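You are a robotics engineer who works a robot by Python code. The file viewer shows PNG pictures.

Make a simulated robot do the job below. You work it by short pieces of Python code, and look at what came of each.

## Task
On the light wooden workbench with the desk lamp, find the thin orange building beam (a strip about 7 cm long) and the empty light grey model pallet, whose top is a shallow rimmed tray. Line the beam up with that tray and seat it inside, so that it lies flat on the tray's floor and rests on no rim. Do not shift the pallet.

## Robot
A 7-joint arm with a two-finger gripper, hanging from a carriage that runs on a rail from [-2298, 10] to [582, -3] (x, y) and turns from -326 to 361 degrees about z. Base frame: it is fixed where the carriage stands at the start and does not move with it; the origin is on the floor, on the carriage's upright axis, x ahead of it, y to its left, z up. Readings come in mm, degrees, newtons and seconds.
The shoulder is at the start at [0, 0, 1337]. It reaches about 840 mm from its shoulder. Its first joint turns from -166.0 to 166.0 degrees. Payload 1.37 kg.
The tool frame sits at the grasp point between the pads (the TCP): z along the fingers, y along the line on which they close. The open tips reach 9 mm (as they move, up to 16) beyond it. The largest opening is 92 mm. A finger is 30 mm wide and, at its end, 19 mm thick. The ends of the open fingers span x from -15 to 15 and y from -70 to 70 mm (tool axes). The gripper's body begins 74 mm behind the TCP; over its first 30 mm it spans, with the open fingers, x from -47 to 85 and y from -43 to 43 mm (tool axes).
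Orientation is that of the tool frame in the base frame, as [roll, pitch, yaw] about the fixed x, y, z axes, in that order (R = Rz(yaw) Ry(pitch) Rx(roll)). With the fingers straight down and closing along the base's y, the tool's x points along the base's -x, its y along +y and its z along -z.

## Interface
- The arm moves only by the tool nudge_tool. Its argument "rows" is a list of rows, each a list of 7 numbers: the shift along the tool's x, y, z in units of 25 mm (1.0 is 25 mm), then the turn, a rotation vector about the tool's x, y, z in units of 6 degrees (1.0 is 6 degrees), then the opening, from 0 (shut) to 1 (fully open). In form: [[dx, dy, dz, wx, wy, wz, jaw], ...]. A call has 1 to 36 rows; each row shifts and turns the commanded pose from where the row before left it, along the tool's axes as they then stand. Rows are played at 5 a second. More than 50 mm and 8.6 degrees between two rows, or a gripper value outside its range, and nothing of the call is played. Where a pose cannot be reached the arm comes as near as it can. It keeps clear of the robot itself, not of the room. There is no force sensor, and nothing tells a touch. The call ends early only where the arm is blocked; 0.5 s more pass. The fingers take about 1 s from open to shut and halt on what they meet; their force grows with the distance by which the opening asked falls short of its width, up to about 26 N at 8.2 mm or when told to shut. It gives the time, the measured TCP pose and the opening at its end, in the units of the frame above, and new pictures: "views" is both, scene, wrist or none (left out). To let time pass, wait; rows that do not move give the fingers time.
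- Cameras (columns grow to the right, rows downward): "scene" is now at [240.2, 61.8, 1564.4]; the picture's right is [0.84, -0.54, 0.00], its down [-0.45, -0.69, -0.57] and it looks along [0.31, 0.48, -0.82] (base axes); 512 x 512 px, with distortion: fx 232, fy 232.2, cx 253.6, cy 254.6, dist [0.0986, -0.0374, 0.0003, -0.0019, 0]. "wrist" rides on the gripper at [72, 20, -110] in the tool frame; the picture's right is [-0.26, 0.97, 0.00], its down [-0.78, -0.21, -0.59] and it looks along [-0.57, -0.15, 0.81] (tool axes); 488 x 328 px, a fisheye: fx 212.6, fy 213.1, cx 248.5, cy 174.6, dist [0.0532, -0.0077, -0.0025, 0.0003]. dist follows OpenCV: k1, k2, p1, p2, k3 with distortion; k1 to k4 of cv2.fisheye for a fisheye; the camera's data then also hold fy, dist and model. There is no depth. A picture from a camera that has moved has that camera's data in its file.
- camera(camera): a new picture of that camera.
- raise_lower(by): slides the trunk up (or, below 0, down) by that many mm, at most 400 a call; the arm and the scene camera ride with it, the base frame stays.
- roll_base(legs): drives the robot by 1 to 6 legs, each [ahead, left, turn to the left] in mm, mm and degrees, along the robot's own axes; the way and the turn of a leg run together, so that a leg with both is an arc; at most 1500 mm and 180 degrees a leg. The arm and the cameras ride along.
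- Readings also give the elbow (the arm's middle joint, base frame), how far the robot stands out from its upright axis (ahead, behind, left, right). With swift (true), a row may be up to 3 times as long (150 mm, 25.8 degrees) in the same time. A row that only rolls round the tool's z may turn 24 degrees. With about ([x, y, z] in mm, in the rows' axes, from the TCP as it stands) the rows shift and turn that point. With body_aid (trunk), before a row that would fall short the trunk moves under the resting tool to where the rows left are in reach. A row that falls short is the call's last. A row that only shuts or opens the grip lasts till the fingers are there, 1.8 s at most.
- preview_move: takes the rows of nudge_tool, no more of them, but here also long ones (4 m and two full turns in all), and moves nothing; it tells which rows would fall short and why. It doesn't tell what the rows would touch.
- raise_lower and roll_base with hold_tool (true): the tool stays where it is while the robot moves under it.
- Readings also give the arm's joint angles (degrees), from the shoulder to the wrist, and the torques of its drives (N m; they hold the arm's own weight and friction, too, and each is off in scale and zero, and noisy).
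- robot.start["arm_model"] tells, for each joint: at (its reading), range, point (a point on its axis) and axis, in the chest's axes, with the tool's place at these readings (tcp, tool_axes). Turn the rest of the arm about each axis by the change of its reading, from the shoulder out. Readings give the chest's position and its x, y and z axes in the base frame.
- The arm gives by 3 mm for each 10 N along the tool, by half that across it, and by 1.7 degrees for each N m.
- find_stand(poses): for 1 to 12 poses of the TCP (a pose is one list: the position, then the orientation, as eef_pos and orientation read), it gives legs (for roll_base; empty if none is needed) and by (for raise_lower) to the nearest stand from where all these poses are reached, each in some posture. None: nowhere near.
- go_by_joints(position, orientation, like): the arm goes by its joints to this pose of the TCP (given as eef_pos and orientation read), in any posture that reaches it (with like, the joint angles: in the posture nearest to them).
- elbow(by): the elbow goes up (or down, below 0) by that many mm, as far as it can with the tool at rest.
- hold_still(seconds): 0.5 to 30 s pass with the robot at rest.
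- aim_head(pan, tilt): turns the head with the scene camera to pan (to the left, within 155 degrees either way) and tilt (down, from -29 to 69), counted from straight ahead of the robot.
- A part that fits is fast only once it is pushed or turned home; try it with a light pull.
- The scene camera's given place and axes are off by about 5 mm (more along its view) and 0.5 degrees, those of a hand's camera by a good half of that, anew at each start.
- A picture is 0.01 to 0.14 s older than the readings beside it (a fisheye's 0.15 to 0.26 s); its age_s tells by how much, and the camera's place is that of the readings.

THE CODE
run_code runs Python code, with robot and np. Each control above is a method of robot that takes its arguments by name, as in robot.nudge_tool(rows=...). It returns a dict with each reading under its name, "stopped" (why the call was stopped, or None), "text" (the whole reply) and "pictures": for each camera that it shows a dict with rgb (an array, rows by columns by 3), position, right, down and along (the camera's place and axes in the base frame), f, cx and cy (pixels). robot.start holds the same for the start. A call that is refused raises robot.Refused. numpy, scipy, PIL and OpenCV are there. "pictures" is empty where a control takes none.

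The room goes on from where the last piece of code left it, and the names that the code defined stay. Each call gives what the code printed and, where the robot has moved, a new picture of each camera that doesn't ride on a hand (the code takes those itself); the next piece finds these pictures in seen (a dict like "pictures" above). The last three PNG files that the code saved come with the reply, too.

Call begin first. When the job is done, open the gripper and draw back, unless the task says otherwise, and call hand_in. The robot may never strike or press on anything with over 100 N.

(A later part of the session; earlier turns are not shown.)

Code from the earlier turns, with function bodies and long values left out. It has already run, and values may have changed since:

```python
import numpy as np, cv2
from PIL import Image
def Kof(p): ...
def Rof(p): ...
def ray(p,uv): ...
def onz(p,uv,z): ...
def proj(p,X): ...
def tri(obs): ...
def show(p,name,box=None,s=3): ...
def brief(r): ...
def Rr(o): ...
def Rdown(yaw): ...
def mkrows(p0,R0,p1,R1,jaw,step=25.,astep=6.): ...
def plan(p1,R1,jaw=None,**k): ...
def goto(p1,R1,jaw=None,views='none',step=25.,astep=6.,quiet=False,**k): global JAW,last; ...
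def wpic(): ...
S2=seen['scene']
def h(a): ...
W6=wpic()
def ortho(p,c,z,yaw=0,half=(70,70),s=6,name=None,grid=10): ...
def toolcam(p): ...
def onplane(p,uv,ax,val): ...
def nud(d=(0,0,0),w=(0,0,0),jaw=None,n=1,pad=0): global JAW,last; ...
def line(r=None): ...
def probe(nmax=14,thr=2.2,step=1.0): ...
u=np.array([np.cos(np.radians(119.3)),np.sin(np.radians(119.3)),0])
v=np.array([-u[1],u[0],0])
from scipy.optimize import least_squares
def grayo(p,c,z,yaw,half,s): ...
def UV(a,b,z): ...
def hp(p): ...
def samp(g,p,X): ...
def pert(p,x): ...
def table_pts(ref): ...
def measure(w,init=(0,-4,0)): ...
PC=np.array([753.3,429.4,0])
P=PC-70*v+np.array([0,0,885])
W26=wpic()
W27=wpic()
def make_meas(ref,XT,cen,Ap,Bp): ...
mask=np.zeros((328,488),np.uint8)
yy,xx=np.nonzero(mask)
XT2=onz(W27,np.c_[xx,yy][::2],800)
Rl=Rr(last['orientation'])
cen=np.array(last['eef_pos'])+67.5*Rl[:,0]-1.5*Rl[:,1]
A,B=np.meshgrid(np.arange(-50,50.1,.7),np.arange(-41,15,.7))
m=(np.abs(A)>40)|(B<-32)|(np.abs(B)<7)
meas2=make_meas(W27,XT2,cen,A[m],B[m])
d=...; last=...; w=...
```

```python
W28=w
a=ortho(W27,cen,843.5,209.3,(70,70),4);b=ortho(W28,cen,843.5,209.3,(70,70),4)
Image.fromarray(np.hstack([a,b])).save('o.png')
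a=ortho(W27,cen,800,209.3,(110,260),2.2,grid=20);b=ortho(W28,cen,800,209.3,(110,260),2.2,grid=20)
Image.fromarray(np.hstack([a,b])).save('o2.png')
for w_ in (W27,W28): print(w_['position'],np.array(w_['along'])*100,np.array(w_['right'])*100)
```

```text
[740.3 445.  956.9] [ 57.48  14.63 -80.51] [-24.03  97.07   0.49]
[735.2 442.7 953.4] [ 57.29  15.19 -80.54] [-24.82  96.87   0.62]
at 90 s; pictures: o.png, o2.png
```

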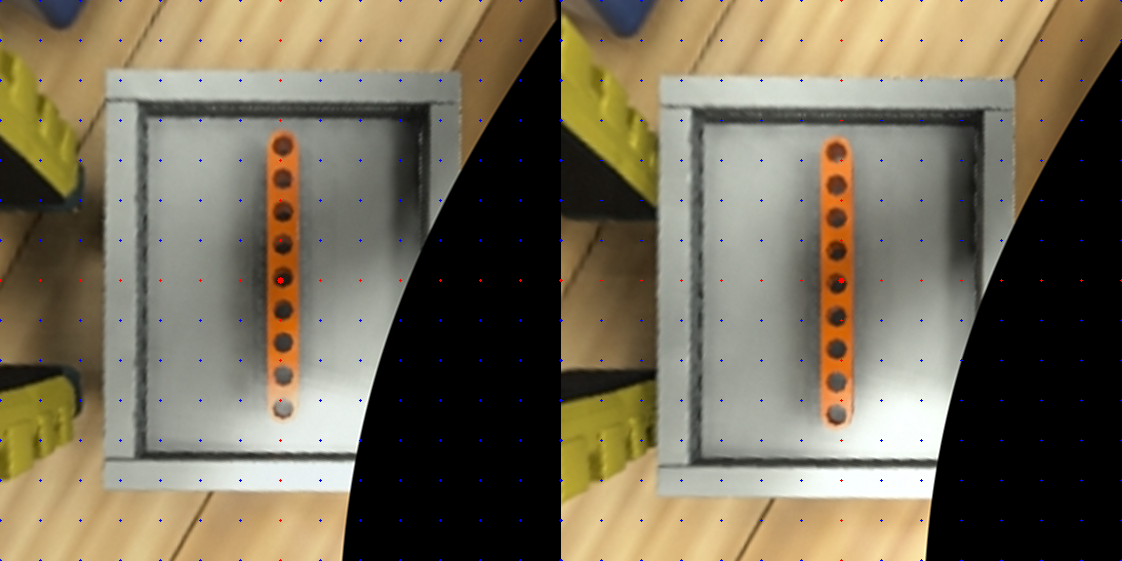

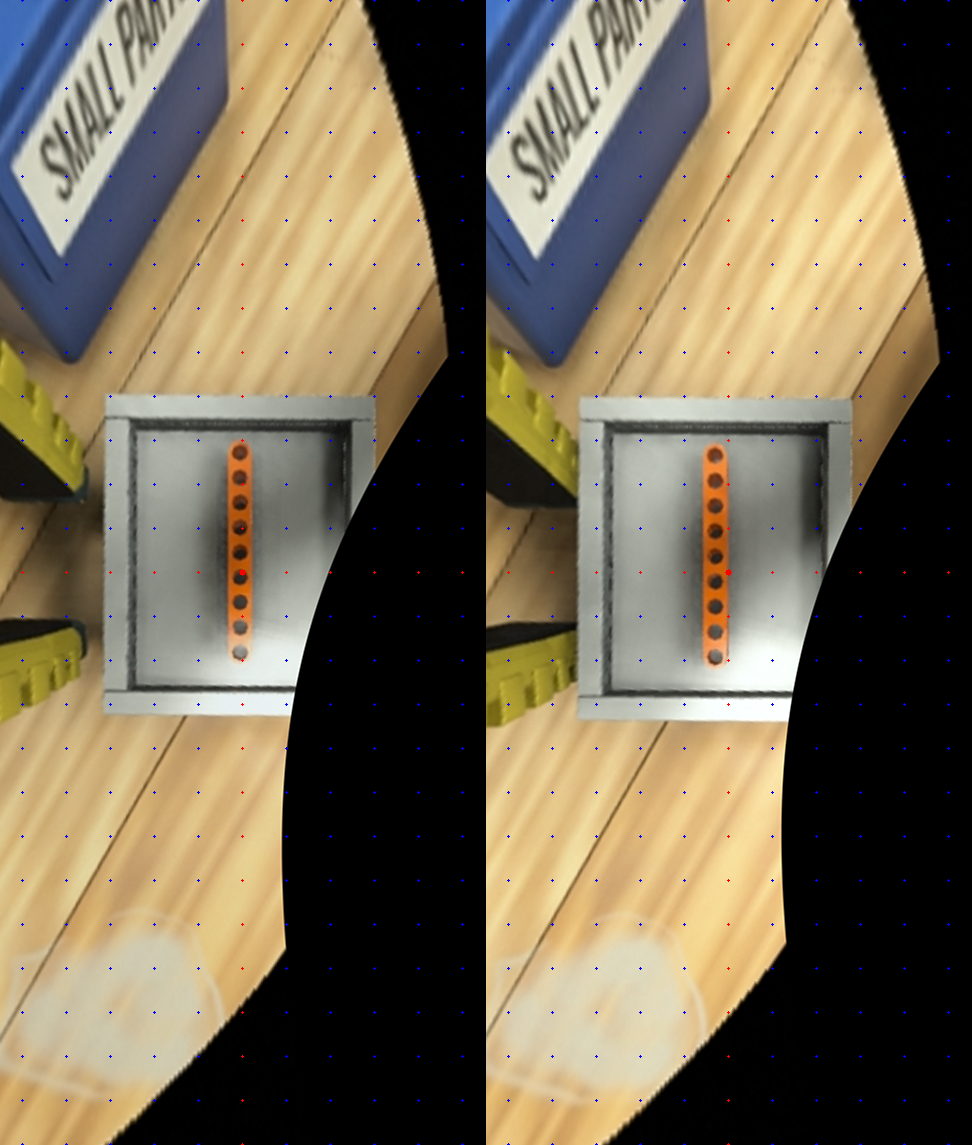

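```python
L=[tri([(W26,h(a)),(W27,h(b))]) for a,b in (((107,285),(66,324)),((275,322),(243,369)),((255,354),(216,412)),((83,307),(35,356)))]
for l in L: print(l)
LP=np.array([l[0] for l in L]);c0=LP.mean(0);n0=np.linalg.svd(LP-c0)[2][2]
mk=np.zeros((328,488),np.uint8);cv2.fillPoly(mk,[np.array([(31,158),(125,182),(110,210),(13,180)])],1)
yy,xx=np.nonzero(mk);dd=ray(W27,np.c_[xx,yy]);o=np.array(W27['position']);XL=o+dd*(((c0-o)@n0)/(dd@n0))[:,None]
XS=np.vstack([XT2,XL[::2]])
def make_meas(ref,XT,cen,Ap,Bp,wr=3.0):
    g0=hp(ref);t0=samp(g0,ref,XT)
    def UVc(a,b): return np.array([cen[0],cen[1],843.5])+a[:,None]*u+b[:,None]*v
    p0=samp(g0,ref,UVc(Ap,Bp))
    def num(f,st): return lambda x:np.array([(f(x+e)-f(x-e))/(2*e.sum()) for e in np.diag(st)]).T
    def meas(w,init=(0,0,0)):
        g=hp(w)
        f1=lambda x:np.r_[samp(g,pert(w,x),XT)-t0,wr*x[3:]]
        s=least_squares(f1,np.zeros(6)+.05,x_scale=[1,1,1,.3,.3,.3],jac=num(f1,[.3,.3,.3,.1,.1,.1]))
        q=pert(w,s.x)
        def f(y):
            a=np.radians(y[2]);return samp(g,q,UVc(Ap*np.cos(a)-Bp*np.sin(a)+y[0],Ap*np.sin(a)+Bp*np.cos(a)+y[1]))-p0
        s2=least_squares(f,np.array(init,float)+.05,loss='soft_l1',f_scale=0.03,jac=num(f,[.3,.3,.3]))
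        print('  cam',s.x,'cc',round(np.corrcoef(f1(s.x)[:-3]+t0,t0)[0,1],2),'pallet',s2.x,'cc',round(np.corrcoef(f(s2.x)+p0,p0)[0,1],2))
        return s2.x
    return meas
meas2=make_meas(W27,XS,cen,A[m],B[m])
d=meas2(W28);meas2(W26)
```

```text
(array([857.42, 267.55, 839.18]), [array([0.07, 0.09]), array([-0.09, -0.1 ])])
(array([859.81, 370.01, 837.24]), [array([-0.65, -0.51]), array([0.76, 0.56])])
(array([857.51, 372.18, 864.04]), [array([-1.02, -0.78]), array([1.2 , 0.86])])
(array([848.55, 282.42, 870.47]), [array([0.07, 0.09]), array([-0.09, -0.1 ])])
  cam [-0.6  -1.91  0.4  -0.03  0.02  0.06] cc 0.97 pallet [ 0.15 -0.33  0.07] cc 0.97
  cam [-0.24 -2.44 -1.3   0.12 -0.26  0.04] cc 0.88 pallet [-0.15  0.26  0.08] cc 0.92
at 90 s; pictures: none, as the robot has not moved
```

```python
for i in range(9):
    stp=1.0 if d[1]<2.2 else 0.6
    nud((stp,0,0),pad=1);last=robot.hold_still(seconds=0.5);line()
    w=wpic();d=meas2(w,d)
    if d[1]>3.0 or abs(d[2])>2.5 or abs(d[0])>2: break
show(w,'w.png',s=2)
```

```text
None 91.4 [807.4, 459.6, 844.8] [179.8, 0.3, -150.4] 42.0 [17.55, 12.13, 6.87] 1238.4
  cam [-0.35 -1.4   1.22 -0.04  0.03 -0.02] cc 0.96 pallet [ 0.14 -0.39  0.07] cc 0.97
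None 92.4 [804.9, 459.4, 844.5] [179.8, 0.3, -150.4] 42.0 [17.53, 12.22, 7.2] 1238.4
  cam [-0.64 -1.54  0.07 -0.06  0.06  0.08] cc 0.96 pallet [ 0.3  -0.45  0.06] cc 0.96
None 93.5 [804.7, 457.8, 845.1] [179.8, 0.3, -150.4] 42.0 [17.46, 12.12, 6.7] 1238.4
  cam [ 1.67 -0.65 -0.04 -0.06  0.07  0.05] cc 0.95 pallet [ 0.27 -0.5   0.01] cc 0.96
None 94.7 [803.1, 457.5, 844.9] [179.8, 0.3, -150.4] 42.0 [17.28, 12.06, 6.99] 1238.4
  cam [ 1.08 -0.96  0.57 -0.04  0.09 -0.04] cc 0.95 pallet [0.34 0.09 0.3 ] cc 0.96
None 95.8 [803.1, 457.5, 844.3] [179.8, 0.3, -150.4] 42.0 [17.49, 12.16, 7.25] 1238.4
  cam [ 0.42 -0.56  2.29 -0.1   0.11  0.05] cc 0.95 pallet [0.26 0.74 0.32] cc 0.94
None 96.8 [801.9, 458.4, 845.0] [179.8, 0.3, -150.4] 42.7 [17.29, 12.43, 6.98] 1238.4
  cam [ 0.52 -1.15 -0.07 -0.02  0.11 -0.05] cc 0.95 pallet [0.54 1.15 0.31] cc 0.94
None 97.8 [800.0, 456.2, 845.1] [179.8, 0.3, -150.4] 41.9 [17.55, 12.36, 6.97] 1238.4
  cam [-0.39 -0.88  0.67 -0.04  0.13  0.02] cc 0.95 pallet [0.28 2.58 0.34] cc 0.93
None 98.7 [800.1, 456.2, 845.2] [179.8, 0.3, -150.4] 41.9 [16.74, 12.35, 7.01] 1238.4
  cam [-0.3  -0.79  0.72 -0.03  0.12  0.02] cc 0.95 pallet [0.27 2.63 0.32] cc 0.94
None 99.8 [799.7, 455.5, 844.9] [179.8, 0.3, -150.4] 42.1 [17.3, 12.19, 7.22] 1238.4
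  cam [ 0.47 -0.83  0.37 -0.06  0.14  0.08] cc 0.94 pallet [0.46 3.84 0.34] cc 0.93
at 100 s; pictures: scene, w.png
```

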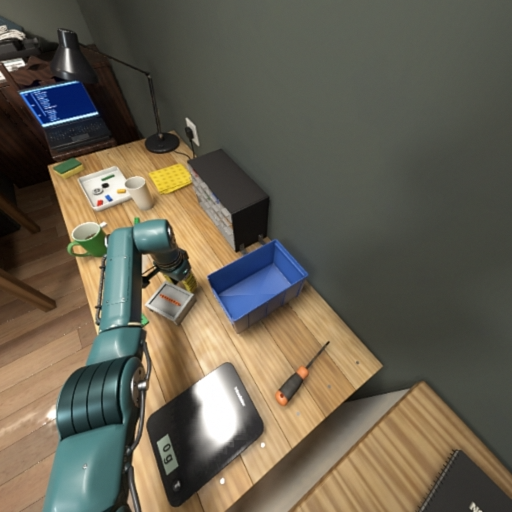

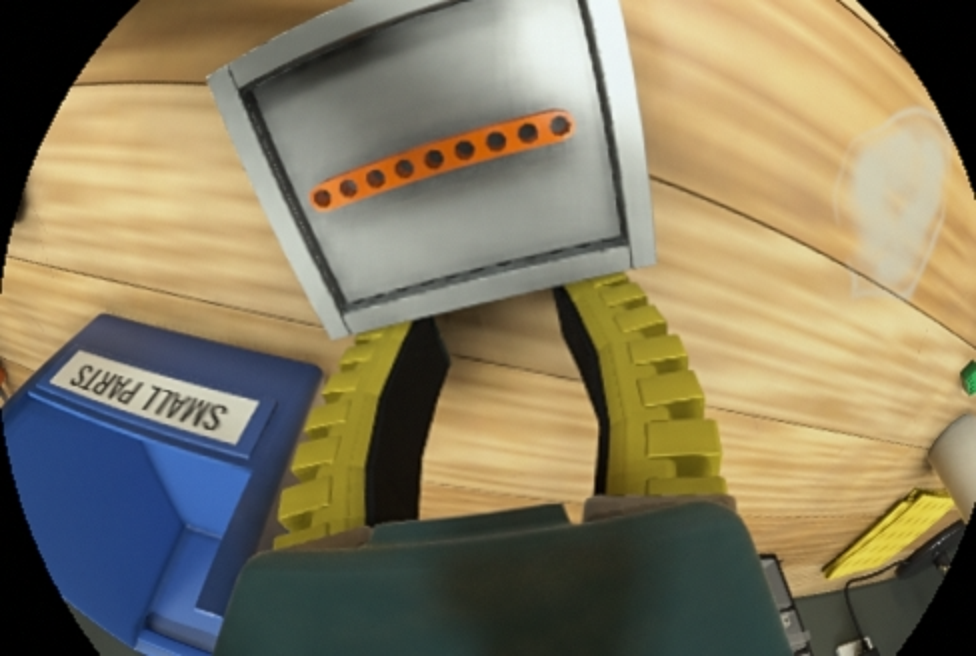

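```python
nud((-8,0,0),n=2,pad=1);line()
nud((0,0,-55),n=4,pad=1);line()
goto([756.2,426.9,892.1],Rdown(119.2),jaw=1.0,step=15)
last=robot.hold_still(seconds=1.5);line()
W29=wpic();show(W29,'w29.png',s=2)
q29,d29=measure(W29,init=(0,0,0))
a=ortho(W6,(750,426),843.5,119.3,(70,80),4);b=ortho(q29,(750,426),843.5,119.3,(70,80),4)
Image.fromarray(np.hstack([a,b])).save('o.png')
```

```text
None 100.6 [806.4, 461.4, 844.1] [179.8, 0.3, -150.4] 42.1 [18.09, 11.97, 6.76] 1238.4
None 101.9 [806.6, 460.4, 899.0] [179.7, 0.3, -150.4] 42.1 [17.37, 12.08, 6.91] 1238.4
{'stopped': None, 't': 105.6, 'eef_pos': [756.8, 427.7, 894.3], 'orientation': [-179.9, 0.2, 119.4], 'gripper_width': 92.3, 'joint angles': [-73.1, 7.7, 62.2, 37.3, -0.1, -107.4, 133.8], 'joint torques': [-0.05, 14.35, 12.57, 7.14, -0.93, 0.09, 0.12], 'elbow': [615.1, 168.8, 1062.0], 'robot x, y, heading': [562.2, -3.7, 0.3], 'chest position': [564.6, -3.2, 1238.4]}
None 107.1 [756.7, 427.8, 894.2] [-179.9, 0.0, 119.5] 91.5 [14.34, 12.29, 7.36] 1238.4
cam [ 1.33  0.7  -1.32  0.21 -0.07 -0.93] cc 0.99 pallet du,dv,dyaw [-0.31  0.65 -0.22] cc 0.97
at 107 s; pictures: scene, w29.png, o.png
```

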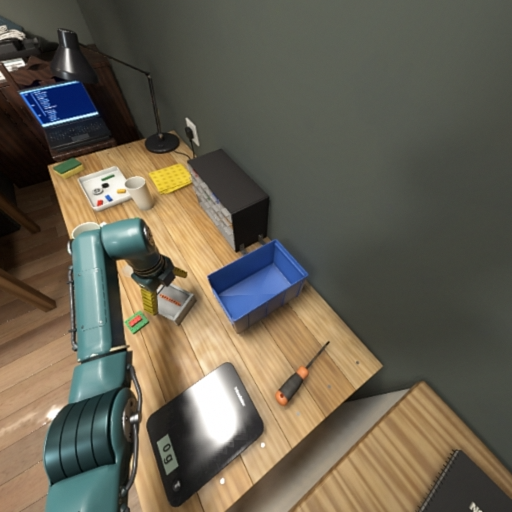

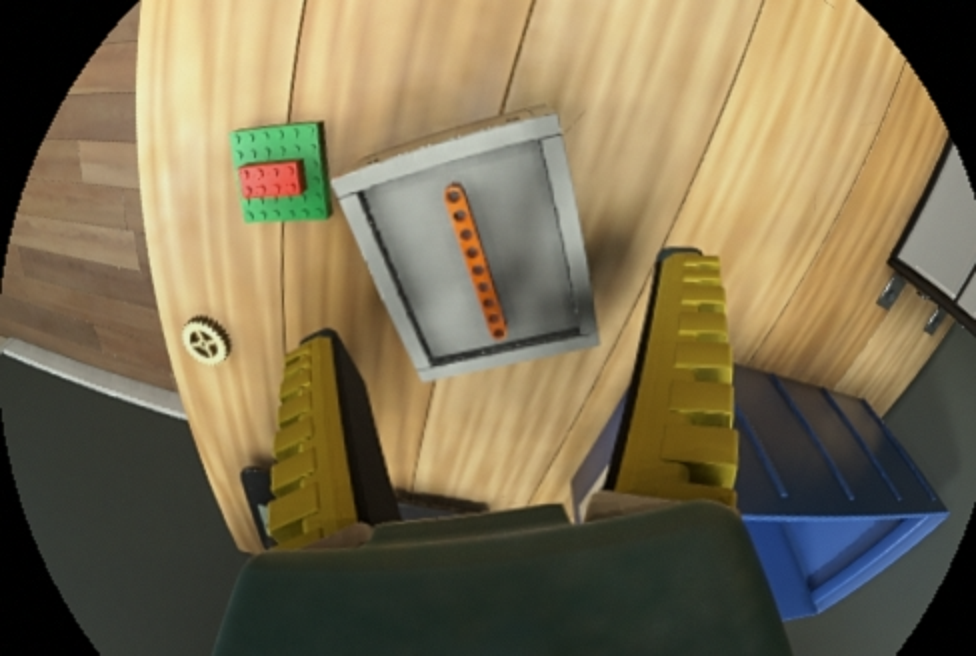

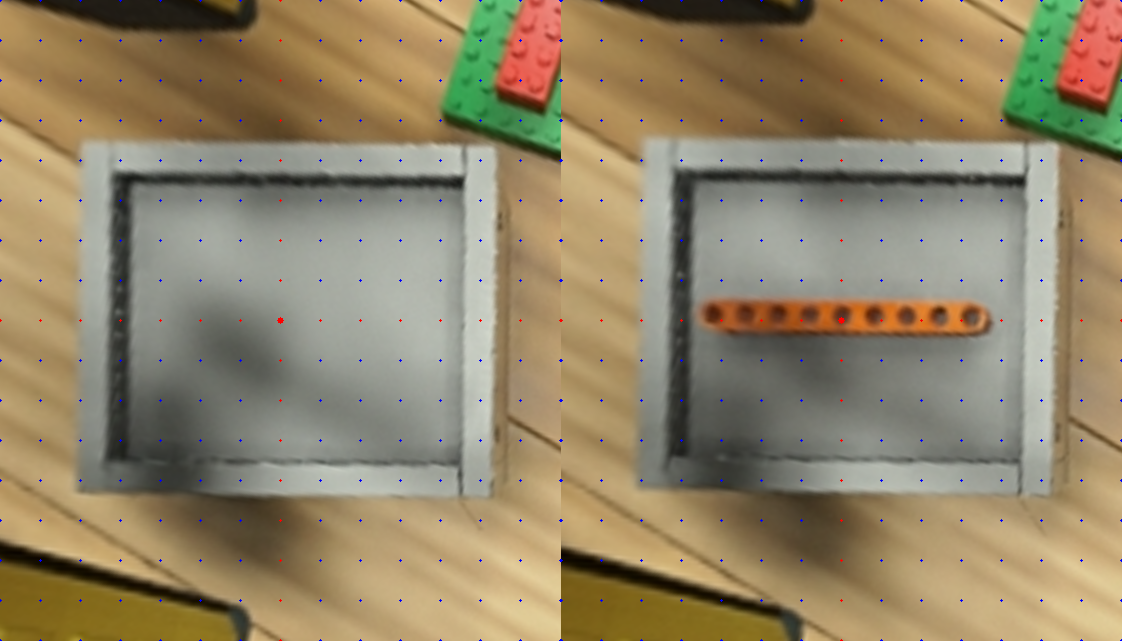

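```python
last=robot.raise_lower(by=170);line()
goto([660,470,1060],Rdown(150))
last=robot.hold_still(seconds=2);line()
W30=wpic();show(W30,'w30.png',s=2)
show(robot.camera(camera='scene')['pictures']['scene'],'s.png',(90,170,330,370),4)
```

```text
None 109.6 [756.8, 427.0, 1062.3] [-179.8, 0.0, 119.5] 91.9 [14.71, 12.45, 7.31] 1408.0
{'stopped': None, 't': 111.3, 'eef_pos': [659.4, 469.1, 1060.8], 'orientation': [-179.9, 0.5, 150.2], 'gripper_width': 91.5, 'joint angles': [-85.9, 11.0, 61.1, 33.1, -0.4, -105.5, 115.6], 'joint torques': [0.52, 14.95, 12.54, 7.15, -0.8, -0.01, 0.06], 'elbow': [577.4, 187.8, 1240.4], 'robot x, y, heading': [562.2, -3.7, 0.3], 'chest position': [563.5, -3.0, 1408.0]}
None 113.3 [659.7, 468.9, 1060.9] [-179.9, 0.4, 150.1] 91.5 [15.52, 12.02, 6.93] 1408.0
at 113 s; pictures: scene, w30.png, s.png
```

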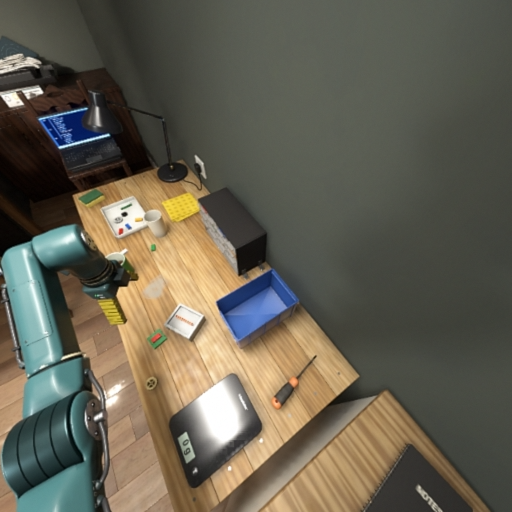

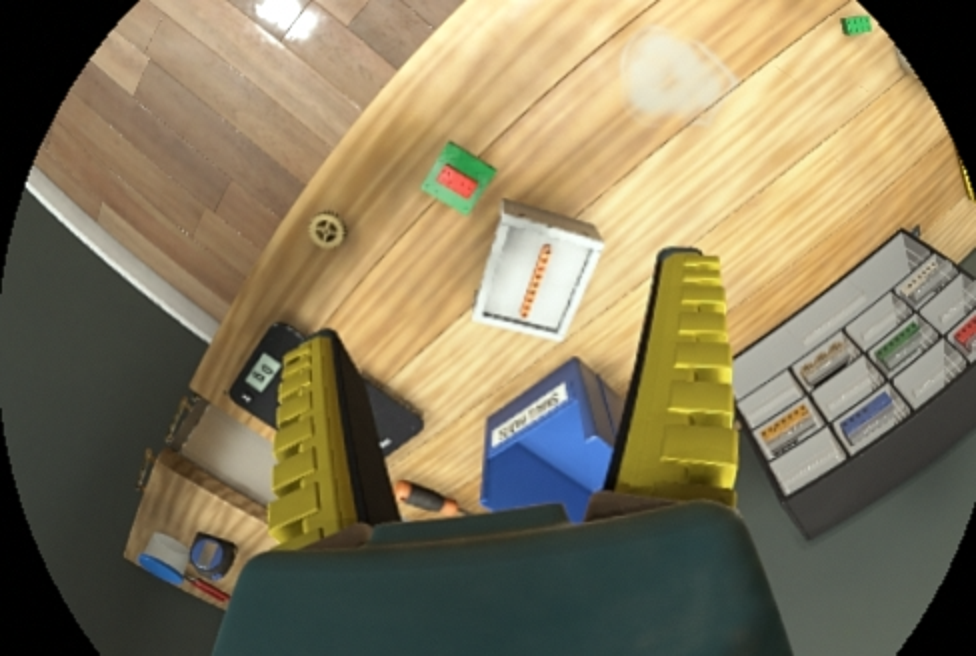

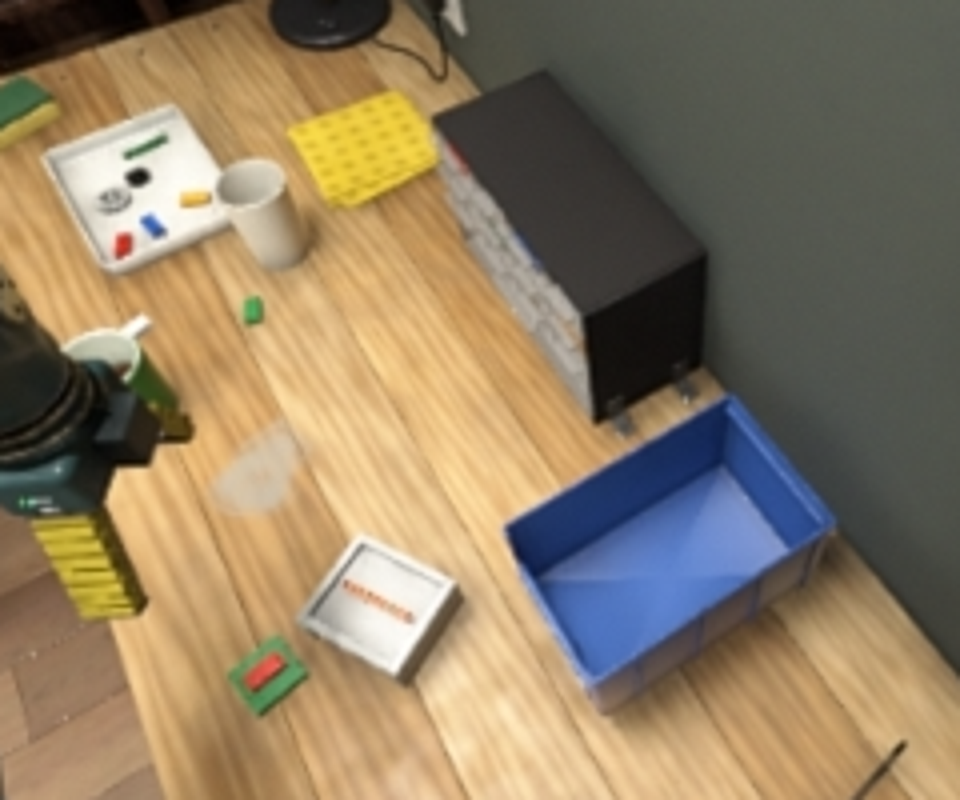

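Request:
hand_in()

```text
Handed in.
```

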